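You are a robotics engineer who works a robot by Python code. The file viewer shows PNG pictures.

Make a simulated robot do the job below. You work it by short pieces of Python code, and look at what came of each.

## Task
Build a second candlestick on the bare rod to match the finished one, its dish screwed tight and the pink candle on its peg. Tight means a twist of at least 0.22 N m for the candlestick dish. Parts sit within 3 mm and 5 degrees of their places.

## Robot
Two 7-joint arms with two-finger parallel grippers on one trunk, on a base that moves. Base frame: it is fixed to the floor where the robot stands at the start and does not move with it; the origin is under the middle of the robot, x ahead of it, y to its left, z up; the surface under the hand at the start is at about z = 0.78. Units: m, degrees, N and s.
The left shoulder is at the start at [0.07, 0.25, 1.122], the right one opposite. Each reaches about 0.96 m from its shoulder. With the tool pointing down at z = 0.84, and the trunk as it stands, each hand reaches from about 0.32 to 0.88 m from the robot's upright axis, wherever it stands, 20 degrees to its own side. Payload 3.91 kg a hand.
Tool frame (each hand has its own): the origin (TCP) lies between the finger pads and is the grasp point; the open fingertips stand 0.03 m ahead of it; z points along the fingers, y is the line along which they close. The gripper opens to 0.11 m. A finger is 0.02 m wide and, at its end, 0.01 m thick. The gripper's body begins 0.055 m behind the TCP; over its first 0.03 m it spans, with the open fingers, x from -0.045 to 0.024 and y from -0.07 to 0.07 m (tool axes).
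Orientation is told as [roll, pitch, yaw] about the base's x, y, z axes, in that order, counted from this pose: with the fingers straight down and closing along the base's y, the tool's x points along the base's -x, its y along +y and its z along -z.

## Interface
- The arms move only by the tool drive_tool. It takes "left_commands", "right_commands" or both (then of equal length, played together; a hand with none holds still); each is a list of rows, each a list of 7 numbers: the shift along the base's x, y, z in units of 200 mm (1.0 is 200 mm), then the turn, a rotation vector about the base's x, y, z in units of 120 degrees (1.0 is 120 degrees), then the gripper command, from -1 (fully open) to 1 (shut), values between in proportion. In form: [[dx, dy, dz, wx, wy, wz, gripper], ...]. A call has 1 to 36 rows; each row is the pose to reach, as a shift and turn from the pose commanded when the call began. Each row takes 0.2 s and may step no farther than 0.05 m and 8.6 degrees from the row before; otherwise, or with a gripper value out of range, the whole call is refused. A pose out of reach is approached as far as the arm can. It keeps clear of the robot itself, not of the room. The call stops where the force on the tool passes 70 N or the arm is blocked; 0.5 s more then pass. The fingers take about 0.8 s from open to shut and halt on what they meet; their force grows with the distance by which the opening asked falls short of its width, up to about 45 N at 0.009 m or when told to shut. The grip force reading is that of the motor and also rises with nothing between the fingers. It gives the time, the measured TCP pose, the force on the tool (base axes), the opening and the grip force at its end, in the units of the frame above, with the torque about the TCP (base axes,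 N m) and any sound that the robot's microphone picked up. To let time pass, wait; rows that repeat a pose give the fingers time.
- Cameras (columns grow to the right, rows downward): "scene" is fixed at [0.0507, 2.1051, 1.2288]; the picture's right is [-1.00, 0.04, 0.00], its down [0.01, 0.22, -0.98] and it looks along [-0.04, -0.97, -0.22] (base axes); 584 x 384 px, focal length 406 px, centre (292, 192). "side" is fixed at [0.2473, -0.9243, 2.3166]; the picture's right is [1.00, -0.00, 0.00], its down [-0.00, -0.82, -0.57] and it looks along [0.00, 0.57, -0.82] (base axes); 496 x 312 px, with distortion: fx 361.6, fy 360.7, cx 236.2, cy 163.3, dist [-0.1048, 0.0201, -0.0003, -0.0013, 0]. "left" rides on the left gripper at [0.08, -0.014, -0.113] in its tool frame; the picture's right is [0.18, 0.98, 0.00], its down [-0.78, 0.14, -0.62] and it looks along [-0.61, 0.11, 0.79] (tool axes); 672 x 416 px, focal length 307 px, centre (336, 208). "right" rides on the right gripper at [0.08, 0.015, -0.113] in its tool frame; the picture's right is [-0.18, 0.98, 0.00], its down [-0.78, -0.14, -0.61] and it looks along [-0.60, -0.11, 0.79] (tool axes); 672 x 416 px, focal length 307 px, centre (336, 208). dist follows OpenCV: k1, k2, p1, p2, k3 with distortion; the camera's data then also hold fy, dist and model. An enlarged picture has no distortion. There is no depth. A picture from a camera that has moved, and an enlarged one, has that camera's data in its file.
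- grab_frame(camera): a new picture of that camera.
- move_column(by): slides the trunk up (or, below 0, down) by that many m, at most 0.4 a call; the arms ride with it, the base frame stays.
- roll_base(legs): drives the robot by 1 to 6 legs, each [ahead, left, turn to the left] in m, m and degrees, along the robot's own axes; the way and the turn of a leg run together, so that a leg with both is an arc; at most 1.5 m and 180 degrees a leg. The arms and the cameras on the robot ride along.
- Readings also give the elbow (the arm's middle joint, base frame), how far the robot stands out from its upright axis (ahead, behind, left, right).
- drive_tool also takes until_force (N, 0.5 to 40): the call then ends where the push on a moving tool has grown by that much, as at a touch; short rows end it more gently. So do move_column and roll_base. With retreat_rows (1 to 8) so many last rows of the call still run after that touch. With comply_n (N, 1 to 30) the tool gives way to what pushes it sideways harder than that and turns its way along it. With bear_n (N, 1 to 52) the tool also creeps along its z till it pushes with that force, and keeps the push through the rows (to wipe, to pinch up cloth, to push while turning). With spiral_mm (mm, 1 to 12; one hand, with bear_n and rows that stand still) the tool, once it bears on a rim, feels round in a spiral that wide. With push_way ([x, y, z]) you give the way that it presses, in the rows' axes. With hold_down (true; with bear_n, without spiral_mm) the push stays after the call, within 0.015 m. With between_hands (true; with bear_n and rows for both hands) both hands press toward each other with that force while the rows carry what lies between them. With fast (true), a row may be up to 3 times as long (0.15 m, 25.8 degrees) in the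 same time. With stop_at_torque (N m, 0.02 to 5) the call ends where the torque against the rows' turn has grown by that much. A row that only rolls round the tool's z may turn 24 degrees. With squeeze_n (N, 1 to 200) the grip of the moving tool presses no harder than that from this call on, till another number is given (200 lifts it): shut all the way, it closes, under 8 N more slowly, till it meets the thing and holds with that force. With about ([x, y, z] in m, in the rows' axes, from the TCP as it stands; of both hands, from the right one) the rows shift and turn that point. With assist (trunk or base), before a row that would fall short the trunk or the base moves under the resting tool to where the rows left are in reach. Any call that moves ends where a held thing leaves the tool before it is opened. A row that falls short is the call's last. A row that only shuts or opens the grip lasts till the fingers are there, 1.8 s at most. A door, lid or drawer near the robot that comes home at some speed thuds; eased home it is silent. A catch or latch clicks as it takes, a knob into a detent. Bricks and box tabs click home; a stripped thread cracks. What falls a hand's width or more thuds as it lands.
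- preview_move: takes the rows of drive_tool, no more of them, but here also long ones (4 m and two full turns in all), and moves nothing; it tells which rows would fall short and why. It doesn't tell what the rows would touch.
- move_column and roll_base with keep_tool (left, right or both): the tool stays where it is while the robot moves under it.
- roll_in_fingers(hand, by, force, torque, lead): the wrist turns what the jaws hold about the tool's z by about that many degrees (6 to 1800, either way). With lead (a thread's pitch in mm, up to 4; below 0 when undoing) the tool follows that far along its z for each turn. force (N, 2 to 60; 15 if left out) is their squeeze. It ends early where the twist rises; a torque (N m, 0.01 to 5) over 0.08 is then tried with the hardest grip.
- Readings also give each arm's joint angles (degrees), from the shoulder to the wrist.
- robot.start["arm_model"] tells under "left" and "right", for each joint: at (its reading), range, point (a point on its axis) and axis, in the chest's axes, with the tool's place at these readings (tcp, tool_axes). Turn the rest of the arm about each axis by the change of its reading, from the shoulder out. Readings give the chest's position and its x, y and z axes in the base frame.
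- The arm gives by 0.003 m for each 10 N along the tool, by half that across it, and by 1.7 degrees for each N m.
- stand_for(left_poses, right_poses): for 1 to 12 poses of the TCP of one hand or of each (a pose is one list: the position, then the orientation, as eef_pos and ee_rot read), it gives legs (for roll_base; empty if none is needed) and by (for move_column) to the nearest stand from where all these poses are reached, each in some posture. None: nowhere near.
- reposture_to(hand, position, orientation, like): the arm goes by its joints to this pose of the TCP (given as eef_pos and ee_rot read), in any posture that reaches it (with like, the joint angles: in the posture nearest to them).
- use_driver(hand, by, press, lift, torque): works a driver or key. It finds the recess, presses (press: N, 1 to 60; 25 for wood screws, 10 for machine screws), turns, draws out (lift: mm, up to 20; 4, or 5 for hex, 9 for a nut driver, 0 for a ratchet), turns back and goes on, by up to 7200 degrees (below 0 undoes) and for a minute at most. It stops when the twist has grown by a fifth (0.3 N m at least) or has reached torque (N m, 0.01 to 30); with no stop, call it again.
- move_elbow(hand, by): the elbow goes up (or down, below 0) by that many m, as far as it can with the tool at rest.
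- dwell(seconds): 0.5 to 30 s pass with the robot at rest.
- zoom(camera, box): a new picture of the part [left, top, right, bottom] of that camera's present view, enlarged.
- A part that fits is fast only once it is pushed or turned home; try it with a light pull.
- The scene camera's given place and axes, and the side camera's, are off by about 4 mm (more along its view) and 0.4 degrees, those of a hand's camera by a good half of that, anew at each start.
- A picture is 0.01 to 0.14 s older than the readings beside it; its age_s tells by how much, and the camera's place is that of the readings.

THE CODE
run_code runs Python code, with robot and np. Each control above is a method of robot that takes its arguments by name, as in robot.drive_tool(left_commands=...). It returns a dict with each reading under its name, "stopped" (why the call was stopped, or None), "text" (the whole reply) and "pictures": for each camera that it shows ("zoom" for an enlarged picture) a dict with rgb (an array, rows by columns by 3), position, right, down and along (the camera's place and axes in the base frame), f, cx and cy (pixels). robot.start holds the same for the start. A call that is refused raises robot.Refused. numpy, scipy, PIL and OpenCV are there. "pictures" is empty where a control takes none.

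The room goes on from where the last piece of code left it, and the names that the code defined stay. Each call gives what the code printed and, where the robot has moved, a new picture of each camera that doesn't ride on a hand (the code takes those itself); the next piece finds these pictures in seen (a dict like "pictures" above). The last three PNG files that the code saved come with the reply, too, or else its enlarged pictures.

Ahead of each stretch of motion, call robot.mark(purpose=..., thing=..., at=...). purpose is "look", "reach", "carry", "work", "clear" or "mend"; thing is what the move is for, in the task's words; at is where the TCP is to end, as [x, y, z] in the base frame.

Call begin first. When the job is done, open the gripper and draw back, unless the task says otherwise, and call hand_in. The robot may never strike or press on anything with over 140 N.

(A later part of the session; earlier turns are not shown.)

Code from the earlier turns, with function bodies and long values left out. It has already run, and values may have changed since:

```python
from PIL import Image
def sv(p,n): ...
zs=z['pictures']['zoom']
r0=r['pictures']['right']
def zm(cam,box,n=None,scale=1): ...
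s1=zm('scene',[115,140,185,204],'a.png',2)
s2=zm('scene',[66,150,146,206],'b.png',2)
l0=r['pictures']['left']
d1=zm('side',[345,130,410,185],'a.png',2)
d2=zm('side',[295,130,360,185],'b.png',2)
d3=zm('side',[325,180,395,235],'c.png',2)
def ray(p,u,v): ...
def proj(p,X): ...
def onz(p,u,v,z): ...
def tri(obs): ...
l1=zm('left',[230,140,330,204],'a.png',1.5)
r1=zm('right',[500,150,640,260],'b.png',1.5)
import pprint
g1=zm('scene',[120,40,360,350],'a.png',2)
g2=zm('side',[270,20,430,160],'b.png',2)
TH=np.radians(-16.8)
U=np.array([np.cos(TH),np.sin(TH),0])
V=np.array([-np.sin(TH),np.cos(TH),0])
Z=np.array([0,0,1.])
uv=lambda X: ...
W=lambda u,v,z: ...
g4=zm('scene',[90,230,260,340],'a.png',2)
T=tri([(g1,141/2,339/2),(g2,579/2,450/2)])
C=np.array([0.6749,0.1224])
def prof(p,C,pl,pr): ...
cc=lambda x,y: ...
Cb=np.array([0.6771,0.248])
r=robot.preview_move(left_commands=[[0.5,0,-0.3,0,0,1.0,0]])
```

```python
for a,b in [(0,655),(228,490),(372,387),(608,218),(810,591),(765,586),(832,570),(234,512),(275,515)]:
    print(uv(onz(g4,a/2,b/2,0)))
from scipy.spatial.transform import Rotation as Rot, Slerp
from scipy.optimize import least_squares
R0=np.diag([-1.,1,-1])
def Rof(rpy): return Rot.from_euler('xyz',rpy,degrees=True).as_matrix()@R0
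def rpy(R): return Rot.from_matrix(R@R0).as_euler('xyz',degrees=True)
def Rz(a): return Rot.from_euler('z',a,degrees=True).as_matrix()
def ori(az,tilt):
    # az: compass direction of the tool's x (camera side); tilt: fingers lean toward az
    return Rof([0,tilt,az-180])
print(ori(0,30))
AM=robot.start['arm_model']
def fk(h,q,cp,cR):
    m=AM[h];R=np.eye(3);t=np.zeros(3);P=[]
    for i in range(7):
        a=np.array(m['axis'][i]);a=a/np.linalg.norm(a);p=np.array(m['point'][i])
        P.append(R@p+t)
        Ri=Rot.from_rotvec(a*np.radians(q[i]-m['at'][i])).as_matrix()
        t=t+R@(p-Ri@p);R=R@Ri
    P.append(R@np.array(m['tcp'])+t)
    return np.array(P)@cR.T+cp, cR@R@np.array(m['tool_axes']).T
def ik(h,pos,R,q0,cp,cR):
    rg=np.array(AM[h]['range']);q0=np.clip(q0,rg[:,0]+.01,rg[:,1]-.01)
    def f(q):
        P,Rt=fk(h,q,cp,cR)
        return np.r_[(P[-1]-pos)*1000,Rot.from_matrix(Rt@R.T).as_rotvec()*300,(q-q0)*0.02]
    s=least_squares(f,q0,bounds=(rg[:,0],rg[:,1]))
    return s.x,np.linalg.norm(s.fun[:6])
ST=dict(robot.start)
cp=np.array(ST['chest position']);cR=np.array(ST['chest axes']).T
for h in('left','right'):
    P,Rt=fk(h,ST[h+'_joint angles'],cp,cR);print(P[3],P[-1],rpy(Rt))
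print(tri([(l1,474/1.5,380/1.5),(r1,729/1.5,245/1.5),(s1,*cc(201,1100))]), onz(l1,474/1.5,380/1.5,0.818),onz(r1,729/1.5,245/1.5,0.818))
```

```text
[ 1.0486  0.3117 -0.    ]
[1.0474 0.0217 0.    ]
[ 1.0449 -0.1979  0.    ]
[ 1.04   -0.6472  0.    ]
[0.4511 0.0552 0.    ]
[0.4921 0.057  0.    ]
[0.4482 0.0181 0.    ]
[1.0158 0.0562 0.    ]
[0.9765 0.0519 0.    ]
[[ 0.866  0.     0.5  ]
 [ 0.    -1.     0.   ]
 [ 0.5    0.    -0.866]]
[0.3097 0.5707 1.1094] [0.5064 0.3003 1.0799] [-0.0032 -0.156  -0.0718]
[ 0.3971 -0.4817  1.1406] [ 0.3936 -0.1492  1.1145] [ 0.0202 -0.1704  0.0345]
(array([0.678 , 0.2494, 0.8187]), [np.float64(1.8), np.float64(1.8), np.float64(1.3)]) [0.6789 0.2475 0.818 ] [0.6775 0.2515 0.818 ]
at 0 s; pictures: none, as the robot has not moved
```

```python
def upd(r):
    for k,v in r.items():
        if k!='pictures': ST[k]=v
    return r
def pose(h): return np.array(ST[h+'_eef_pos'],float),Rof(ST[h+'_ee_rot'])
GR={'left':-1.,'right':-1.}
gw=lambda w: float(np.clip(1-2*w/0.11,-1,1))
def show(h=None):
    for k in ([h] if h else ['left','right']):
        p,R=pose(k)
        print(k,p,'uv',uv(p),ST[k+'_ee_rot'],'F',ST[k+'_force'],'T',ST[k+'_wrist_torque'],'w',ST[k+'_grip_width'],ST[k+'_grasp_force'],'\n  q',ST[k+'_joint angles'],'elbow uv',uv(np.array(ST[k+'_elbow'])))
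    print('stopped',ST['stopped'],'t',ST['time'],'chest',ST['chest position'])
def bez(P):
    P=[np.array(p,float) for p in P]
    def f(s):
        Q=P
        while len(Q)>1: Q=[a+(b-a)*s for a,b in zip(Q[:-1],Q[1:])]
        return Q[0]
    return f
def slerp(Ra,Rb):
    w=Rot.from_matrix(Rb@Ra.T).as_rotvec()
    return lambda s: Rot.from_rotvec(w*s).as_matrix()@Ra
def azpath(h,a0,t0,a1,t1,end=1.0):
    R=pose(h)[1]; e=Rot.from_matrix(R@ori(a0,t0).T).as_rotvec()
    def f(s):
        s=min(1,s/end)
        return Rot.from_rotvec(e*(1-s)).as_matrix()@ori(a0+(a1-a0)*s,t0+(t1-t0)*s)
    return f
def ease(n):
    v=np.minimum(np.minimum(np.arange(1,n+1),np.arange(n,0,-1)),2.5); return np.cumsum(v)/v.sum()
def mkrows(paths,dp=0.04,da=8.2,nmin=1):
    # paths: hand -> (posfun, rotfun, grip target or None)
    for n in range(nmin,37):
        S=ease(n);out={};ok=True
        for h,(pf,rf,g) in paths.items():
            p0,Ra=pose(h);pp,Rp=p0,Ra;rows=[];wp=np.zeros(3)
            for s in S:
                p,R=pf(s),rf(s)
                if np.linalg.norm(p-pp)>dp or np.degrees(Rot.from_matrix(R@Rp.T).magnitude())>da: ok=False;break
                w=Rot.from_matrix(R@Ra.T).as_rotvec();m=np.linalg.norm(w)
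                if m>2:
                    w2=w*(m-2*np.pi)/m
                    if np.linalg.norm(w2-wp)<np.linalg.norm(w-wp): w=w2
                wp=w;pp,Rp=p,R
                gg=GR[h] if g is None else GR[h]+(g-GR[h])*min(1,s/0.7)
                rows.append([float(x) for x in (*((p-p0)/0.2),*(np.degrees(w)/120),gg)])
            if not ok: break
            out[h+'_commands']=rows
        if ok: return out
    raise Exception('too long')
def run(rows,**kw):
    r=upd(robot.drive_tool(**rows,**kw))
    for k,v in rows.items(): GR[k.split('_')[0]]=v[-1][6]
    return r
def line(h,p,R=None,g=None,dp=0.03,nmin=1,**kw):
    p0,Ra=pose(h)
    return run(mkrows({h:(bez([p0,p]),slerp(Ra,Ra if R is None else R),g)},dp=dp,nmin=nmin),**kw)
def grip(h,g,**kw): return run({h+'_commands':[[0,0,0,0,0,0,g]]},**kw)
def sim(h,pf,rf,n=8,q=None,cp=None,cR=None):
    q=np.array(ST[h+'_joint angles']) if q is None else q
    cp=np.array(ST['chest position']) if cp is None else cp; cR=np.array(ST['chest axes']).T if cR is None else cR
    for s in np.linspace(0,1,n+1)[1:]:
        q,e=ik(h,pf(s),rf(s),q,cp,cR);P,_=fk(h,q,cp,cR)
        print(round(s,2),q.round(0),round(e,1),'el',uv(P[3]).round(2),'wr',uv(P[5]).round(2))
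    return q
BALL=np.array([0.678,0.2494,0.799]); Rb=ori(-8,30)
pre=BALL-Rb[:,2]*(0.021+0.06)
pf=bez([pose('left')[0],pre-Rb[:,2]*0.08,pre]); rf=azpath('left',180,0,-8,30)
sim('left',pf,rf)
rows=mkrows({'left':(pf,rf,gw(0.062))});print(len(rows['left_commands']))
pv=robot.preview_move(**rows);print(pv['text'])
if pv['text']=='every row is in reach':
    robot.mark(purpose='reach',thing='ball bead',at=list(map(float,BALL-Rb[:,2]*0.021)))
    r=run(rows);show('left');print(r['text'],r['pictures'].keys())
    L=robot.grab_frame(camera='left')['pictures']['left'];sv(L,'a.png')
```

```text
0.12 [  83.   52.  -63.  108.   94. -115.   32.] 0.0 el [0.15 0.63 1.1 ] wr [0.44 0.43 1.23]
0.25 [  82.   49.  -67.  104.   90. -115.    8.] 0.0 el [0.17 0.62 1.09] wr [0.47 0.42 1.2 ]
0.38 [  82.   46.  -72.  103.   84. -114.  -16.] 0.0 el [0.19 0.61 1.09] wr [0.49 0.4  1.17]
0.5 [  82.   45.  -77.  103.   77. -111.  -39.] 0.0 el [0.2  0.6  1.08] wr [0.49 0.38 1.14]
0.62 [  82.   45.  -81.  104.   69. -104.  -61.] 0.0 el [0.2  0.6  1.08] wr [0.49 0.37 1.11]
0.75 [ 82.  46. -85. 107.  62. -94. -82.] 0.0 el [0.19 0.61 1.08] wr [0.47 0.37 1.08]
0.88 [  81.   50.  -88.  109.   57.  -81. -103.] 0.0 el [0.17 0.62 1.08] wr [0.46 0.38 1.06]
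1.0 [  79.   54.  -89.  109.   57.  -65. -126.] 0.0 el [0.14 0.63 1.07] wr [0.44 0.41 1.03]
25
every row is in reach
left [0.6376 0.2545 0.8702] uv [0.5368 0.4279 0.8702] [-0.3, 29.7, 172.0] F [1.0, 0.1, 0.0] T [0.0, -0.03, -0.02] w 0.0622 0.1 
  q [88.6, 53.2, -101.1, 109.5, 59.4, -60.8, -122.0] elbow uv [0.1527 0.6283 1.112 ]
stopped None t 6.2 chest [0.0049, -0.0, 1.1208]
time: 6.2
left_eef_pos: [0.6376, 0.2545, 0.8702]
left_ee_rot: [-0.3, 29.7, 172.0]
left_force: [1.0, 0.1, 0.0]
left_wrist_torque: [0.0, -0.03, -0.02]
left_grip_width: 0.0622
left_grasp_force: 0.1
left_joint angles: [88.6, 53.2, -101.1, 109.5, 59.4, -60.8, -122.0]
left_elbow: [0.3278, 0.5573, 1.112]
right_eef_pos: [0.3966, -0.1479, 1.1134]
right_ee_rot: [-0.1, 0.1, 0.0]
right_force: [-0.6, -0.1, 0.5]
right_wrist_torque: [0.03, 0.0, 0.04]
right_grip_width: 0.1102
right_grasp_force: 0.0
right_joint angles: [91.9, 37.9, -58.5, 126.3, -68.1, 114.8, -86.3]
right_elbow: [0.3965, -0.4832, 1.1416]
left joints allow a turn about the tool's z of: [60.0, -360.0]
trunk travel left (down, up): [-0.557, 0.383]
robot x, y, heading: [-0.0017, -0.0011, -0.1]
stands out: [0.67, 0.29, 0.636, 0.564]
chest position: [0.0049, -0.0, 1.1208]
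chest axes: [[1.0, 0.0, -0.0037], [0.0, 1.0, -0.0004], [0.0037, 0.0004, 1.0]] dict_keys([])
at 6 s; pictures: scene, side, a.png
```

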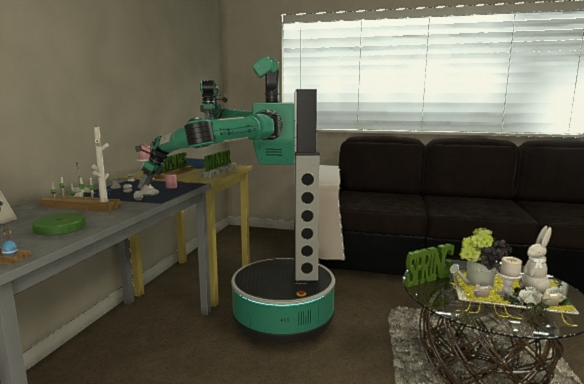

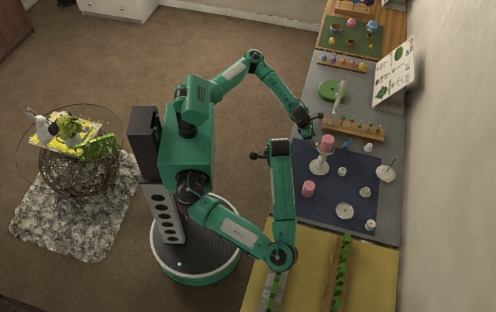

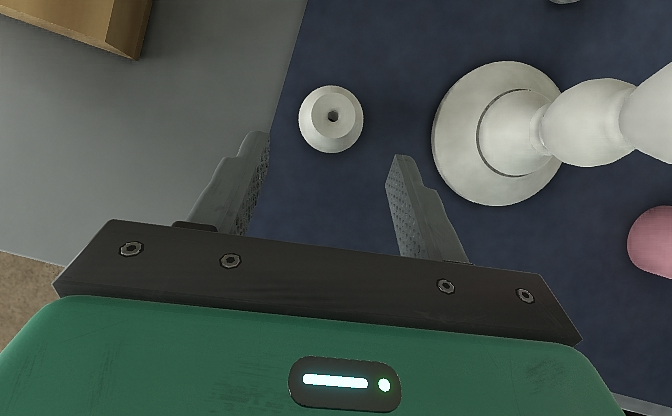

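```python
import cv2
from scipy.ndimage import map_coordinates, gaussian_filter
def look(h,X,half=45,n=None,scale=1.5):
    f=robot.grab_frame(camera=h)['pictures'][h]
    c=proj(f,X); H,Wd=f['rgb'].shape[:2]; hx=half*Wd/H
    x0=int(np.clip(c[0]-hx,0,Wd-2*hx)); y0=int(np.clip(c[1]-half,0,H-2*half))
    z=zm(h,[x0,y0,int(x0+2*hx),int(y0+2*half)],n,scale)
    if h in('left','right'): z['pose']=pose(h); z['hand']=h
    z['full']=f
    return z
lb1=look('left',BALL,42,'a.png')
print({k:v for k,v in lb1.items() if k not in('rgb','full')})
p,R=pose('left')
print(R.T@(lb1['position']-p), R.T@lb1['right'],R.T@lb1['along'])
p0=np.array(robot.start['left_eef_pos']);Ra=Rof(robot.start['left_ee_rot'])
print(Ra.T@(l0['position']-p0), Ra.T@l0['right'],Ra.T@l0['along'])
lf=zm('left',[425,40,672,215],'b.png',1.5)
sc=look('scene',BALL+[0,0,0.08],32,'c.png',2)
```

```text
{'position': array([0.6527, 0.2663, 1.0085]), 'right': array([ 0.0202, -0.9963,  0.0838]), 'down': array([-0.9884, -0.0074,  0.1514]), 'along': array([-0.1502, -0.0859, -0.9849]), 'f': 1520.8, 'cx': 343.4, 'cy': 633.9, 'age_s': 0.03, 'pose': (array([0.6376, 0.2545, 0.8702]), array([[ 0.8602, -0.1366,  0.4914],
       [-0.1209, -0.9906, -0.0638],
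       [ 0.4955, -0.0045, -0.8686]])), 'hand': 'left'}
[ 0.0801 -0.0144 -0.1135] [0.1793 0.9838 0.0007] [-0.6068  0.1101  0.7872]
[ 0.08   -0.0133 -0.1123] [0.1769 0.9842 0.0014] [-0.6062  0.1078  0.7879]
at 6 s; pictures: a.png, b.png, c.png
```

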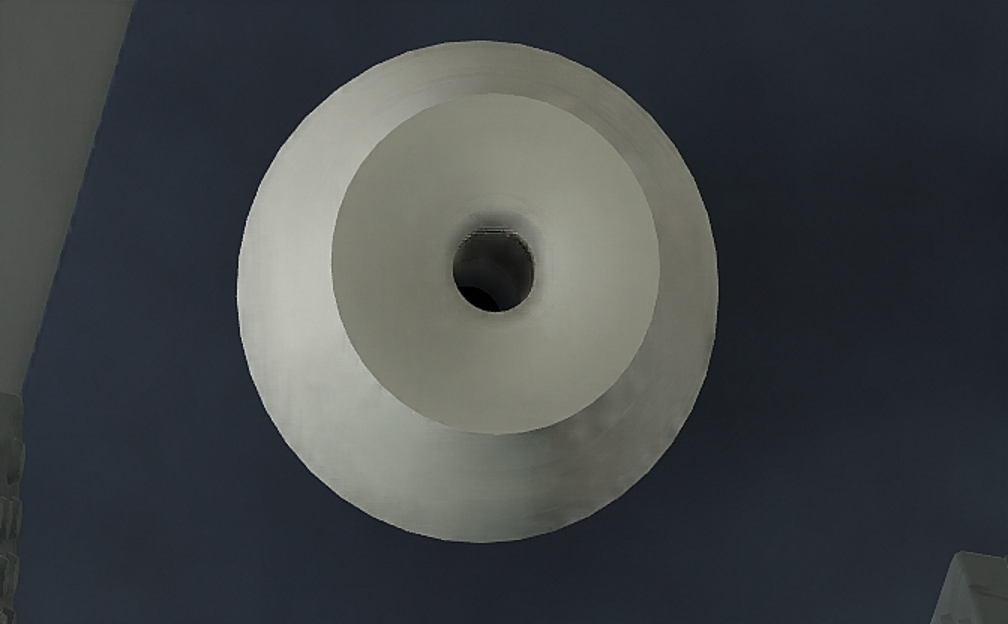

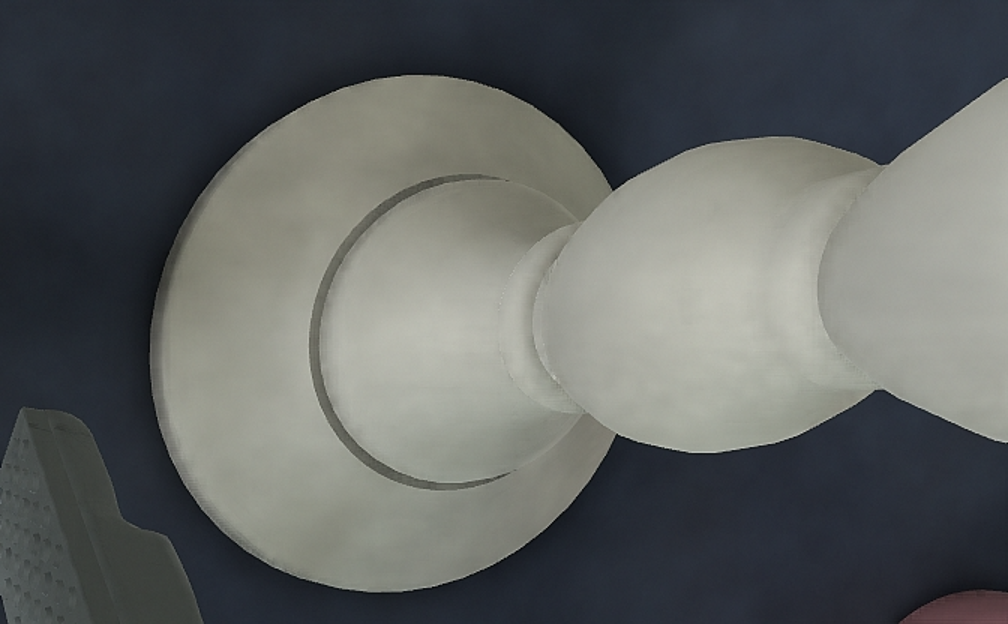

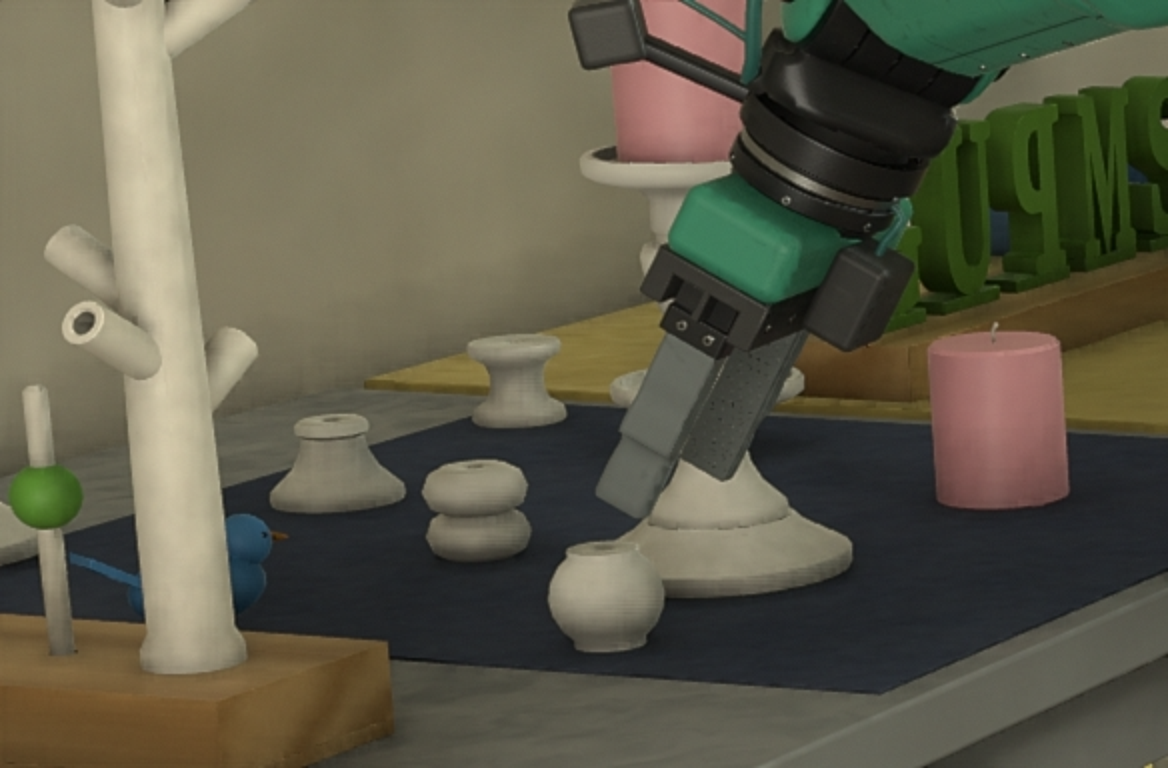

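```python
def basis(n):
    n=np.array(n,float);n/=np.linalg.norm(n);a=np.cross([0,1,0],n) if abs(n[1])<0.8 else np.cross(n,[0,0,1]);a/=np.linalg.norm(a);return a,np.cross(n,a),n
def circ(c,r,n=Z,ang=None):
    a,b,n=basis(n);ang=np.radians(np.arange(0,360,3) if ang is None else ang)
    return np.array(c)+r*(np.outer(np.cos(ang),a)+np.outer(np.sin(ang),b))
def backp(p,px,c,n=Z):
    px=np.atleast_2d(px);d=p['along']+np.outer((px[:,0]-p['cx'])/p['f'],p['right'])+np.outer((px[:,1]-p['cy'])/p['f'],p['down'])
    return p['position']+d*(((np.array(c)-p['position'])@n)/(d@n))[:,None]
def cfit(p,px,c,n=Z,r=None):
    a,b,n=basis(n);X=backp(p,px,c,n)-c;q=np.c_[X@a,X@b]
    m=q.mean(0)
    if r is None:
        k=np.linalg.lstsq(np.c_[2*q,np.ones(len(q))],(q**2).sum(1),rcond=None)[0]
        s=least_squares(lambda x:(np.linalg.norm(q-x[:2],axis=1)-x[2])*1000,[k[0],k[1],np.sqrt(k[2]+k[0]**2+k[1]**2)],loss='cauchy',f_scale=0.08,x_scale=1e-3);r=s.x[2]
    else: s=least_squares(lambda x:(np.linalg.norm(q-x[:2],axis=1)-r)*1000,[0,0],loss='cauchy',f_scale=0.08,x_scale=1e-3)
    return c+a*s.x[0]+b*s.x[1],r,s.fun
def edgefit(p,c,r,n=Z,ang=None,ws=(8,4,3),sign=0):
    G=gaussian_filter(p['rgb'].astype(float).mean(2),0.8);c=np.array(c,float)
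    for w in ws:
        P=proj(p,circ(c,r,n,ang));N=proj(p,circ(c,r*1.01,n,ang))-P;N/=np.linalg.norm(N,axis=1)[:,None]
        t=np.arange(-w,w+.01,0.2);S=P[:,None]+N[:,None]*t[None,:,None]
        I=map_coordinates(G,[S[...,1]-.5,S[...,0]-.5],order=3,mode='nearest');D=np.gradient(I,axis=1)*5
        D=np.abs(D) if sign==0 else D*sign
        k=D.argmax(1);st=D.max(1);E=P+N*t[k][:,None]
        ok=(st>1.5)&(k>0)&(k<len(t)-1)&(E[:,0]>2)&(E[:,1]>2)&(E[:,0]<G.shape[1]-2)&(E[:,1]<G.shape[0]-2);E=E[ok]
        c,r,res=cfit(p,E,c,n)
    inl=np.abs(res)<0.2
    return dict(c=c,r=r,E=E[inl],p=p,q=(int(inl.sum()),round(float(res[inl].std()),3)))
def pf_(f,n=''): print(n,f['c'],'d=%.2f'%(2000*f['r']),f['q'])
def draw(p,curves,n,scale=1.5,pts=()):
    im=cv2.resize(p['rgb'],None,fx=scale,fy=scale,interpolation=cv2.INTER_CUBIC)
    cols=[(255,0,0),(0,255,0),(0,160,255),(255,255,0),(255,0,255)]
    for i,Cv in enumerate(curves):
        for x in np.atleast_2d(proj(p,Cv))*scale: cv2.circle(im,(int(x[0]),int(x[1])),1,cols[i%5],-1)
    Image.fromarray(im).save(n)
def seed(p,pts,z,scale=1.5,n=Z,**kw):
    c0=np.array([0,0,z]) if np.isscalar(z) else z
    c,r,_=cfit(p,np.array(pts)/scale,c0,n); return edgefit(p,c,r,n,**kw)
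f1=seed(lb1,[(332,262),(660,265),(495,93),(497,434)],0.818);pf_(f1)
f1e=seed(lb1,[(237,290),(718,290),(480,40),(480,543)],0.799);pf_(f1e)
f0=seed(l1,[(384,372),(563,390),(465,304),(485,456)],0.818);pf_(f0)
fr=seed(r1,[(678,264),(782,228),(750,209),(705,282)],0.818);pf_(fr)
print(tri([(f['p'],*proj(f['p'],f['c'])) for f in (f1,f0)]))
fh=seed(lb1,[(453,268),(535,270),(495,312),(493,227)],0.818);pf_(fh)
r1b=zm('right',[500,150,640,260]);print(r1b['position'],r1b['along'],r1['position'],r1['along'])
pf_(edgefit(r1b,fr['c'],fr['r']))
draw(lb1,[circ(f['c'],f['r']) for f in (f1,f1e,fh)],'a.png')
# fingers in the tool frame
fz=zm('left',[225,100,445,236])
p,R=pose('left');w=ST['left_grip_width']/2
draw(fz,[np.array([p+R@[x,s*w,z] for s in(-1,1) for x,z in [(x,0.03) for x in np.linspace(-.01,.01,9)]+[(x,z) for x in(-.01,.01) for z in np.linspace(-.01,.03,9)]])],'b.png')
```

```text
[0.6798 0.2523 0.818 ] d=26.66 (119, 0.019)
 [0.6798 0.2523 0.799 ] d=43.23 (111, 0.101)
 [0.6792 0.2474 0.818 ] d=26.31 (109, 0.04)
 [0.678 0.252 0.818] d=26.24 (108, 0.067)
(array([0.6797, 0.2498, 0.8174]), [np.float64(2.5), np.float64(2.5)])
 [0.6794 0.2525 0.818 ] d=6.59 (116, 0.066)
[ 0.3164 -0.1338  1.2258] [ 0.6047 -0.11   -0.7889] [ 0.3166 -0.1338  1.2257] [ 0.6054 -0.1096 -0.7884]
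 [0.6782 0.252  0.818 ] d=26.10 (40, 0.067)
at 6 s; pictures: a.png, b.png
```

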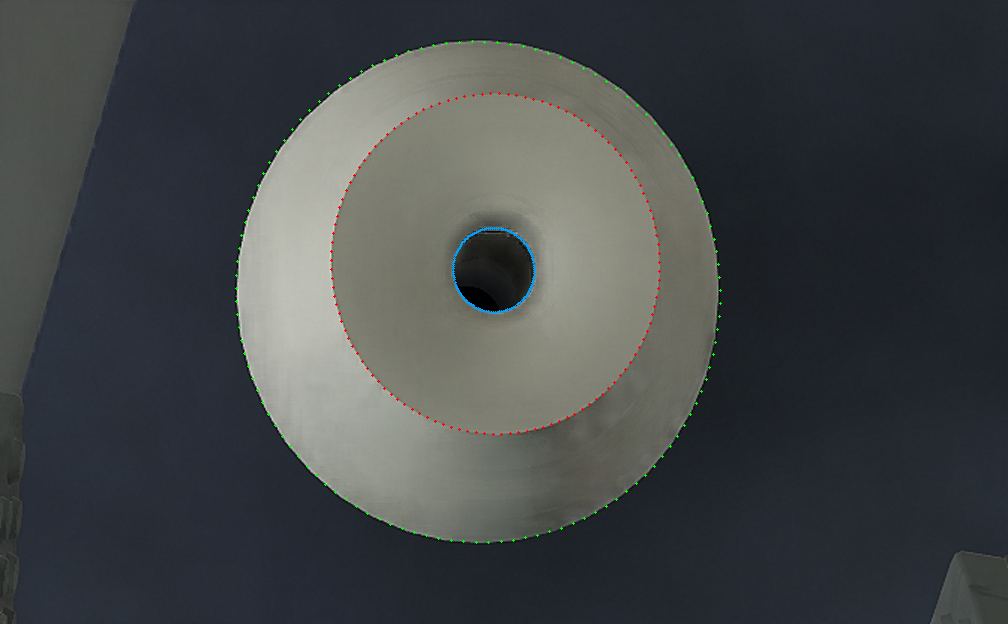

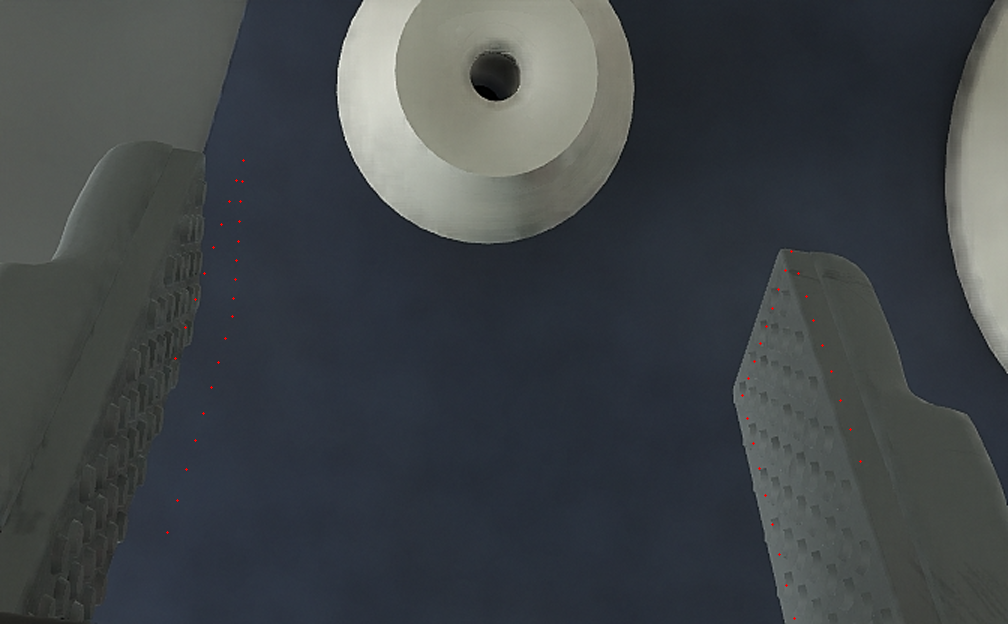

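```python
BALL=np.array([0.6790,0.2498,0.7995])
tgt=BALL-Rb[:,2]*0.021
r=line('left',tgt,Rb,dp=0.02);show('left')
lb2=look('left',BALL,50,'a.png');pb2=pose('left')
sc=look('scene',BALL+[0,0,0.08],32,'c.png',2)
f2=edgefit(lb2,f1['c'],f1['r'],ws=(14,6,3,3));pf_(f2)
```

```text
left [0.6672 0.2507 0.8175] uv [0.5663 0.4328 0.8175] [0.3, 30.3, 171.8] F [-0.4, 0.4, -0.5] T [-0.02, -0.01, 0.0] w 0.0622 0.2 
  q [83.4, 49.3, -101.9, 101.6, 56.0, -54.7, -122.9] elbow uv [0.1728 0.6177 1.0859]
stopped None t 7.5 chest [0.0051, -0.0001, 1.1208]
 [0.6795 0.2532 0.818 ] d=26.89 (115, 0.031)
at 7 s; pictures: scene, side, a.png, c.png
```

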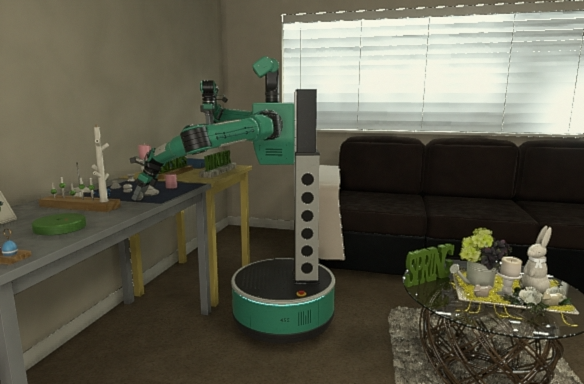

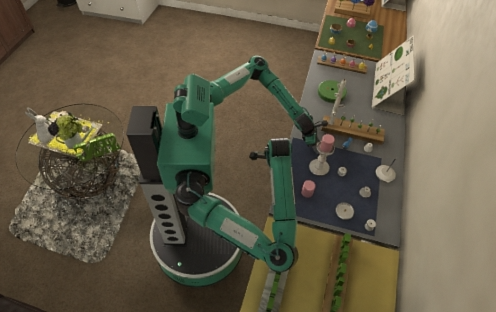

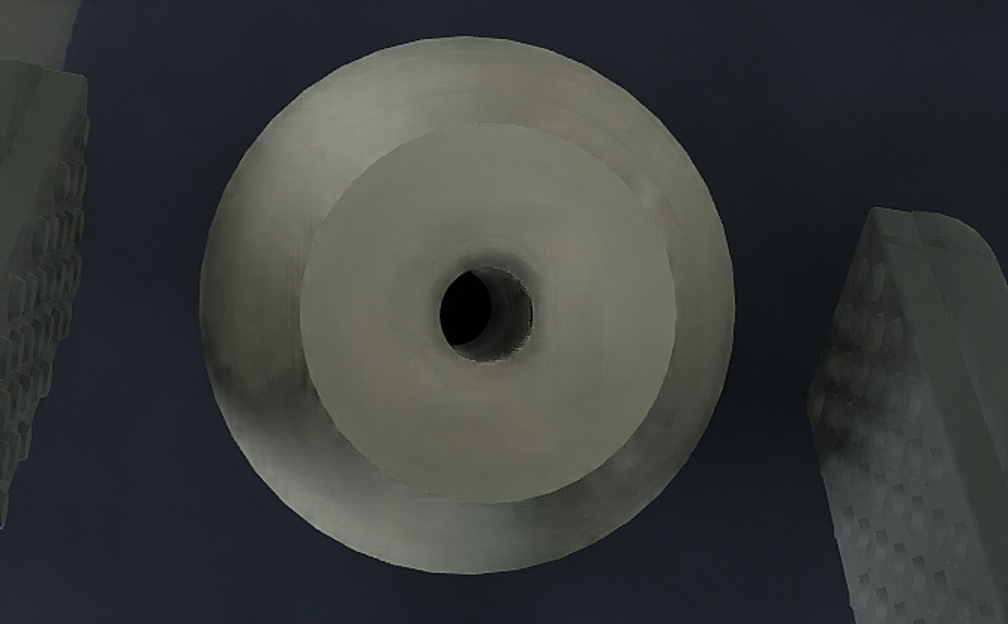

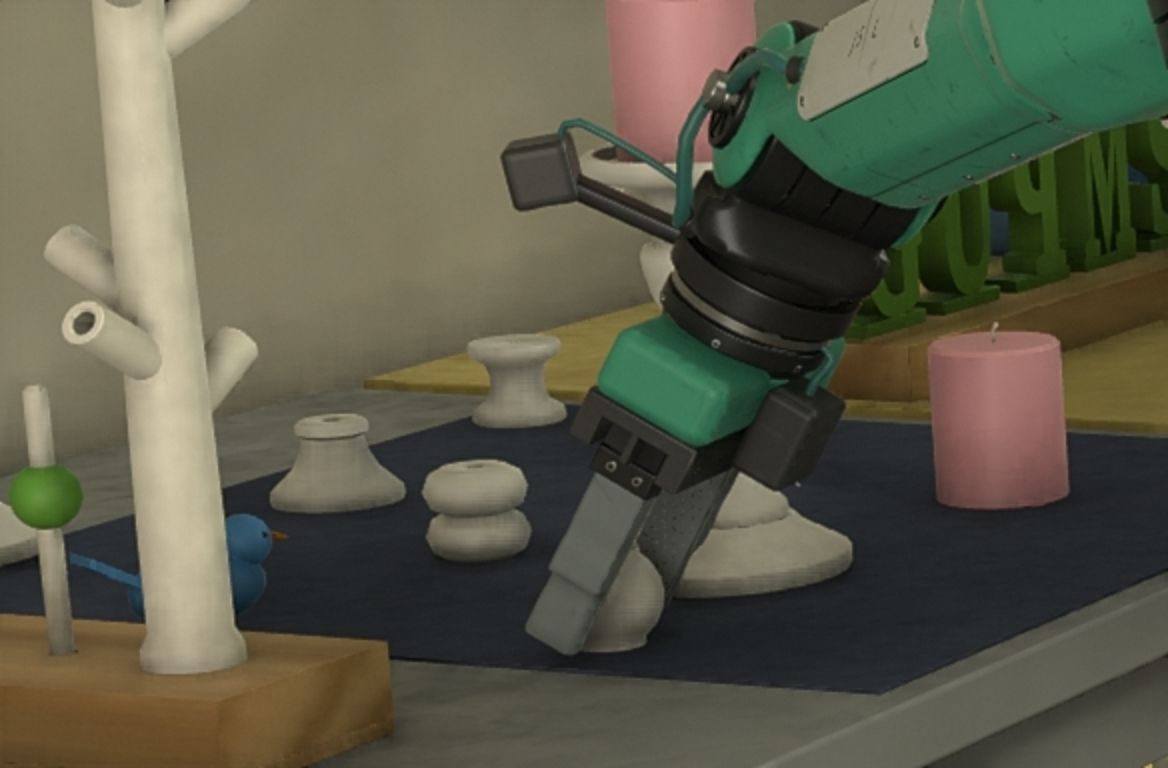

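```python
def camoff(z):
    p,R=z['pose'];print('cam in tool',R.T@(z['position']-p), R.T@z['right'],R.T@z['along'])
camoff(lb2)
r=grip('left',1,squeeze_n=25);show('left')
lb3=look('left',BALL,50,'a.png');camoff(lb3)
f3=edgefit(lb3,f2['c'],f2['r'],ws=(14,6,3,3));pf_(f3)
for z in(lb2,lb3): pf_(edgefit(z,f2['c']-[0,0,.019],0.0217,ws=(14,6,3,3),ang=np.r_[-60:60:2,120:240:2]))
```

```text
cam in tool [ 0.0808 -0.0159 -0.1121] [0.1789 0.9839 0.0032] [-0.6053  0.1076  0.7888]
left [0.6674 0.2523 0.818 ] uv [0.566  0.4344 0.818 ] [0.3, 30.2, 171.9] F [-0.1, 0.4, 0.4] T [0.01, -0.03, -0.01] w 0.0405 15.2 
  q [83.4, 49.4, -101.9, 101.5, 56.3, -54.7, -123.2] elbow uv [0.1746 0.616  1.0854]
stopped None t 8.6 chest [0.0051, -0.0001, 1.1207]
cam in tool [ 0.0808 -0.0151 -0.1116] [ 0.1792  0.9838 -0.0021] [-0.6052  0.1119  0.7882]
 [0.6803 0.2535 0.818 ] d=26.86 (114, 0.035)
 [0.6795 0.2532 0.799 ] d=43.33 (119, 0.059)
 [0.6802 0.2534 0.799 ] d=43.28 (120, 0.06)
at 9 s; pictures: scene, side, a.png
```

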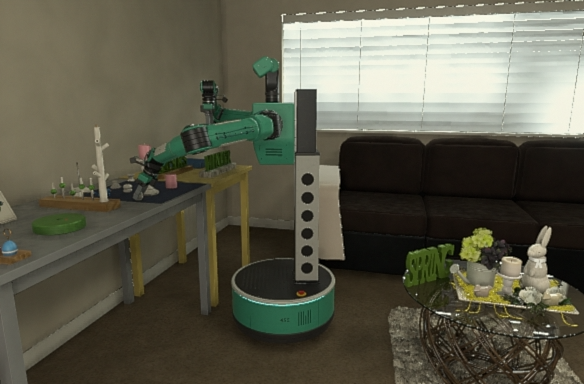

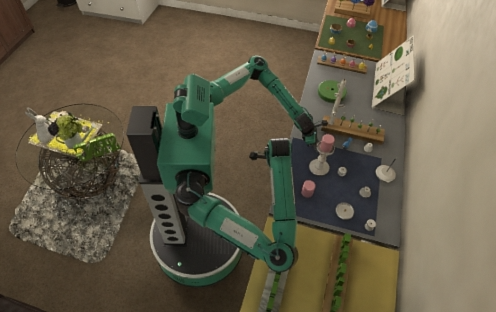

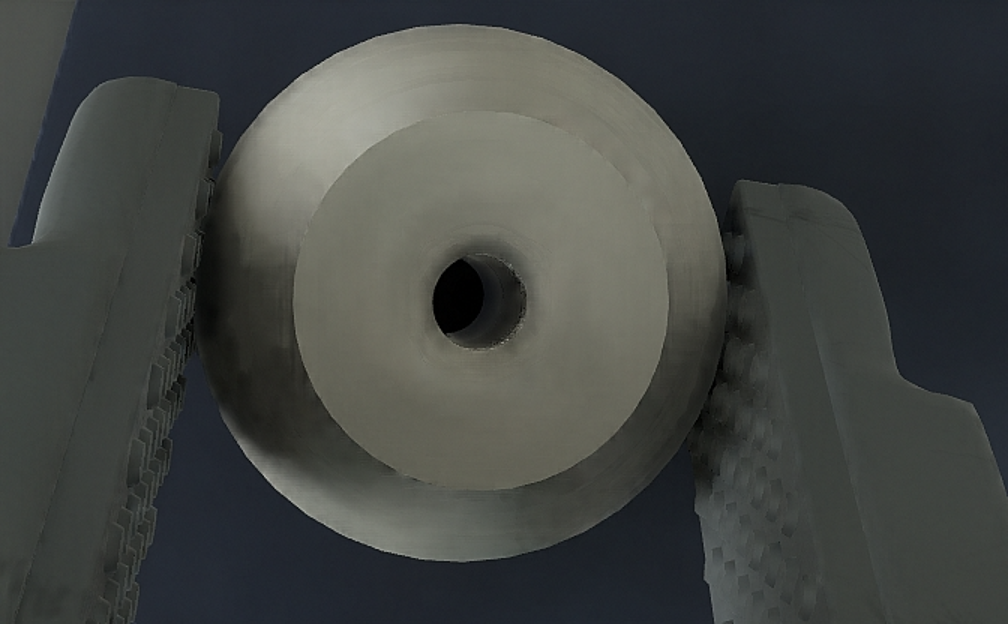

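```python
def camR(p): return np.array([p['right'],p['down'],p['along']]).T
ball_c=camR(lb3).T@(f3['c']-lb3['position']); ball_n=camR(lb3).T@Z
print(ball_c,ball_n,camR(lb2).T@Z)
robot.mark(purpose='carry',thing='ball bead',at=list(map(float,W(0.86,0.62,1.27))))
p0,Ra=pose('left')
rows=mkrows({'left':(bez([p0,p0+[-0.015,0,0.07],[0.56,0.26,0.95],[0.52,0.20,0.97]]),slerp(Ra,Ra),None)})
r=run(rows);show('left')
if not r['stopped']:
    r=upd(robot.move_column(by=0.30));show()
D=W(0.34,0.43,0)-np.r_[ST['robot x, y, heading'][:2],0]; th=-16.7
al=Rz(-th/2+0.1)@D/np.sinc(np.radians(th/2)/np.pi);print(al)
```

```text
[-0.0009 -0.0166  0.1366] [ 0.0964  0.1424 -0.9851] [ 0.092   0.14   -0.9859]
left [0.519  0.1993 0.9701] uv [0.4392 0.3408 0.9701] [0.3, 30.1, 171.9] F [-0.1, 0.2, -0.5] T [0.04, 0.03, -0.02] w 0.0401 21.7 
  q [98.2, 55.3, -96.8, 131.8, 64.8, -76.0, -107.8] elbow uv [0.1345 0.6313 1.155 ]
stopped None t 10.6 chest [0.0048, -0.0003, 1.1206]
left [0.5186 0.2007 1.2692] uv [0.4385 0.342  1.2692] [0.4, 30.1, 171.9] F [0.1, -0.7, 0.6] T [0.0, -0.01, 0.04] w 0.0401 21.9 
  q [98.3, 55.4, -97.0, 131.9, 64.7, -75.9, -107.7] elbow uv [0.137  0.6305 1.4545]
right [ 0.3979 -0.15    1.413 ] uv [ 0.4243 -0.0286  1.413 ] [-0.1, 0.1, 0.0] F [0.1, -0.2, -0.8] T [0.01, 0.0, 0.03] w 0.1102 0.1 
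  q [91.4, 37.8, -58.2, 126.4, -68.3, 115.1, -86.2] elbow uv [ 0.5166 -0.3466  1.4409]
stopped None t 14.7 chest [0.0051, 0.0009, 1.4218]
[0.4018 0.3787 0.    ]
at 15 s; pictures: scene, side
```

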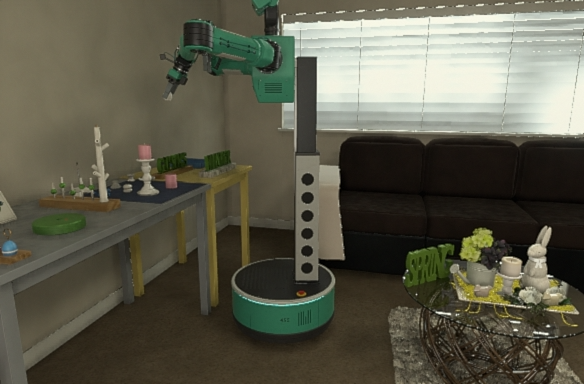

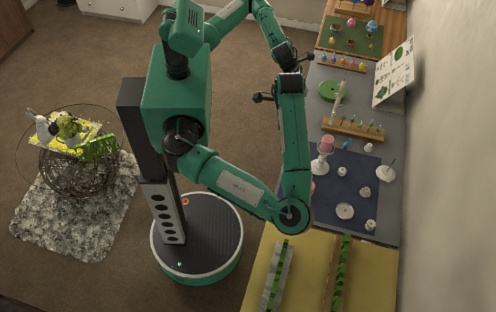

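```python
r=upd(robot.roll_base(legs=[[float(al[0]),float(al[1]),th]]));show();print(ST['robot x, y, heading'],uv(np.r_[ST['robot x, y, heading'][:2],0]))
L=robot.grab_frame(camera='left')['pictures']['left'];sv(L,'a.png')
Rr=robot.grab_frame(camera='right')['pictures']['right'];sv(Rr,'b.png')
```

```text
left [1.0009 0.3649 1.2693] uv [0.8527 0.6386 1.2693] [0.6, 30.0, 155.4] F [0.3, 0.5, -1.1] T [0.01, 0.02, -0.01] w 0.0401 21.9 
  q [98.3, 55.4, -96.9, 131.8, 64.8, -75.9, -107.7] elbow uv [0.6422 1.0079 1.4557]
right [0.7858 0.0666 1.4139] uv [0.733  0.2909 1.4139] [-0.2, 0.2, -16.6] F [-0.4, -0.6, -0.6] T [0.01, 0.01, -0.03] w 0.1102 0.1 
  q [91.5, 37.7, -58.2, 126.3, -68.2, 115.1, -86.1] elbow uv [ 0.7325 -0.0401  1.4427]
stopped None t 18.3 chest [0.4514, 0.32, 1.4218]
[0.4495, 0.3223, -16.5] [0.3372 0.4385 0.    ]
at 18 s; pictures: scene, side, a.png, b.png
```

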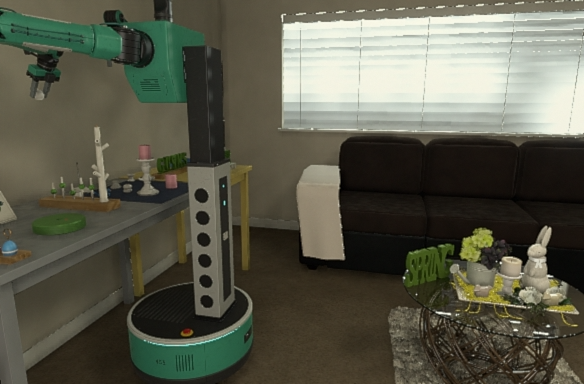

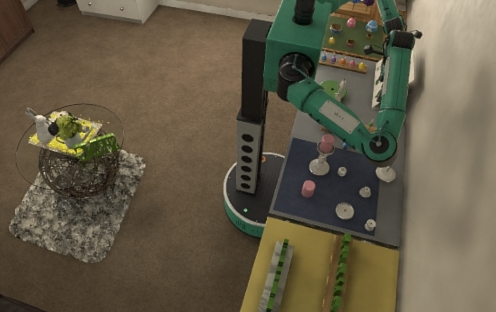

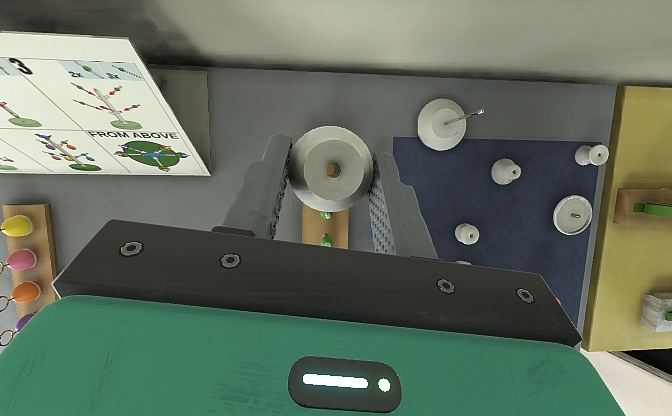

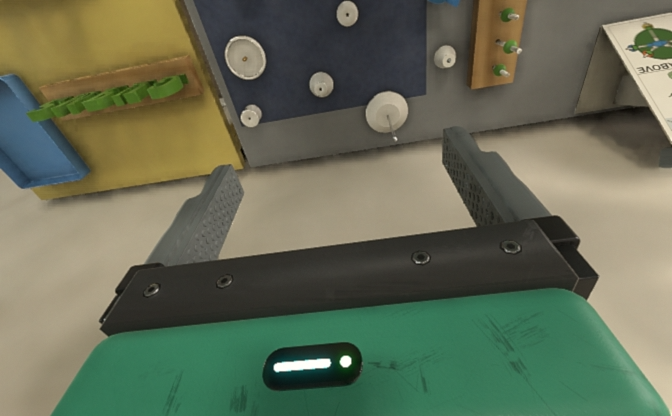

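```python
la=zm('left',[410,90,540,190],'a.png',1.5)
ra=zm('right',[295,60,425,150],'b.png',1.5)
lc=zm('left',[440,85,552,150],'c.png',1.5)
ld=zm('left',[520,180,632,250]); rd=zm('right',[190,25,302,95]); ru=zm('right',[390,20,502,90])
```

```text
at 18 s; pictures: a.png, b.png, c.png
```

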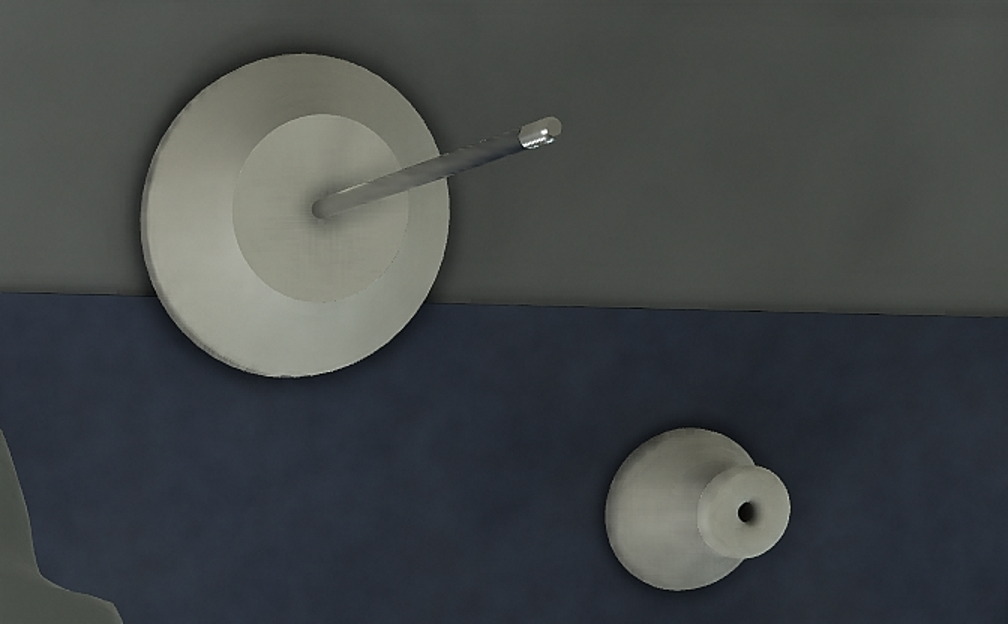

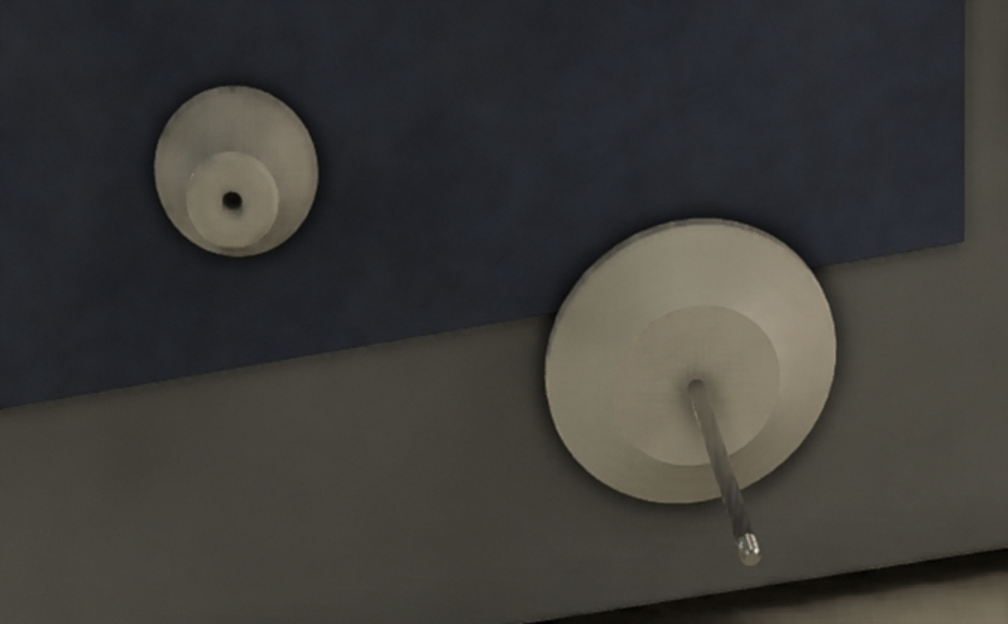

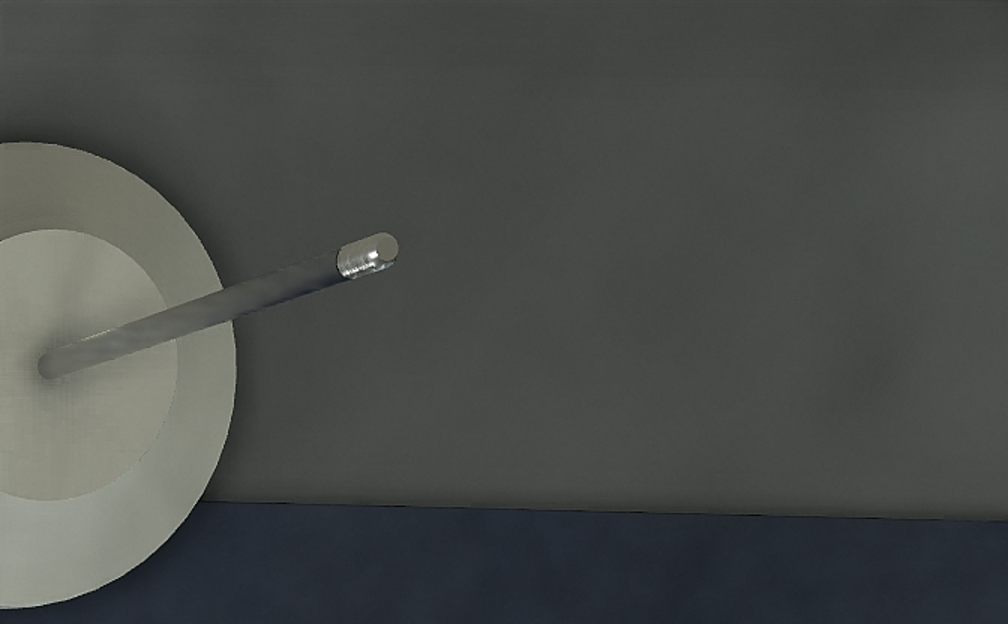

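```python
k=1/1.5
print('bell',tri([(la,747*k,512*k),(ra,232*k,201*k)]),onz(la,747*k,512*k,0.818),onz(ra,232*k,201*k,0.818))
print('tip',tri([(lc,387*k,247*k),(ra,751*k,558*k)]))
fa=seed(la,[(232,210),(409,205),(322,114),(320,302)],0.802);pf_(fa)
fb=seed(ra,[(779,380),(703,306),(690,465),(640,325)],0.802);pf_(fb)
print('base',tri([(f['p'],*proj(f['p'],f['c'])) for f in (fa,fb)]))
def zat(p,a,b,C):
    o,d=ray(p,a,b); t=((C[:2]-o[:2])@d[:2])/(d[:2]@d[:2]); return o+t*d
print('tip over base',zat(lc,387*k,247*k,fa['c']),zat(ra,751*k,558*k,fb['c']),'thread start',zat(lc,351*k,263*k,fa['c']))
pf_(seed(ra,[(545,375),(836,345),(675,503),(800,440)],0.786,ang=np.r_[-90:90:2]),'foot')
pf_(seed(ra,[(154,165),(318,172),(236,85)],0.783),'bell')
sv(ld,'a.png');sv(rd,'b.png')
fz=zm('right',[190,90,480,270])
def fing(h):
    p,R=pose(h);w=ST[h+'_grip_width']/2
    return np.array([p+R@[x,s*w,z] for s in(-1,1) for x,z in [(x,0.03) for x in np.linspace(-.01,.01,9)]+[(x,z) for x in(-.01,.01) for z in np.linspace(-.01,.03,9)]])
draw(fz,[fing('right')],'c.png')
BELL=np.array([0.888,-0.028,0.813]);Rl=ori(20,30)
pre=BELL-Rl[:,2]*(0.022+0.06)
pf=bez([pose('right')[0],pre-Rl[:,2]*0.12,pre]); rf=azpath('right',163.4,0,20,30)
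q=sim('right',pf,rf)
q=sim('right',bez([pre,np.array([1.022,0.083,1.0]),np.array([1.012,0.083,0.855])]),lambda s:Rl,3,q)
```

```text
bell (array([ 0.8841, -0.0255,  0.8138]), [np.float64(1.1), np.float64(1.1)]) [ 0.8844 -0.0217  0.818 ] [ 0.8839 -0.0256  0.818 ]
tip (array([1.0199, 0.0847, 0.9296]), [np.float64(0.5), np.float64(0.5)])
 [1.0155 0.0878 0.802 ] d=58.15 (81, 0.116)
 [1.0168 0.086  0.802 ] d=57.51 (77, 0.092)
base (array([1.0163, 0.0866, 0.8013]), [np.float64(1.0), np.float64(1.0)])
tip over base [1.0196 0.0878 0.934 ] [1.0167 0.0846 0.9367] thread start [1.0187 0.0878 0.9224]
foot [1.0158 0.0861 0.786 ] d=102.50 (87, 0.083)
bell [ 0.885  -0.0262  0.783 ] d=55.38 (107, 0.087)
0.12 [ 80.  46. -64. 129. -79. 108. -77.] 0.0 el [ 0.7  -0.09  1.38] wr [0.76 0.26 1.5 ]
0.25 [ 70.  52. -69. 128. -89.  99. -69.] 0.0 el [ 0.65 -0.12  1.34] wr [0.78 0.23 1.41]
0.38 [ 61.  56. -72. 125. -97.  88. -61.] 0.0 el [ 0.62 -0.14  1.31] wr [0.79 0.19 1.33]
0.5 [  52.   59.  -73.  119. -103.   76.  -51.] 0.0 el [ 0.59 -0.14  1.29] wr [0.79 0.16 1.25]
0.62 [  45.   59.  -73.  114. -108.   64.  -40.] 0.0 el [ 0.57 -0.15  1.27] wr [0.79 0.14 1.19]
0.75 [  37.   58.  -71.  110. -115.   53.  -25.] 0.0 el [ 0.55 -0.14  1.24] wr [0.78 0.13 1.13]
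0.88 [  29.   55.  -67.  106. -128.   46.   -5.] 0.0 el [ 0.53 -0.13  1.21] wr [0.76 0.13 1.09]
1.0 [  20.   49.  -59.  104. -145.   44.   17.] 0.0 el [ 0.51 -0.11  1.17] wr [0.75 0.15 1.05]
0.33 [  30.   37.  -60.   99. -145.   57.   18.] 0.0 el [ 0.58 -0.04  1.14] wr [0.82 0.24 1.1 ]
0.67 [  34.   27.  -61.   90. -146.   57.   17.] 0.0 el [0.62 0.02 1.13] wr [0.86 0.3  1.09]
1.0 [  33.   22.  -63.   77. -148.   49.   15.] 0.0 el [0.62 0.06 1.11] wr [0.87 0.32 1.02]
at 18 s; pictures: a.png, b.png, c.png
```

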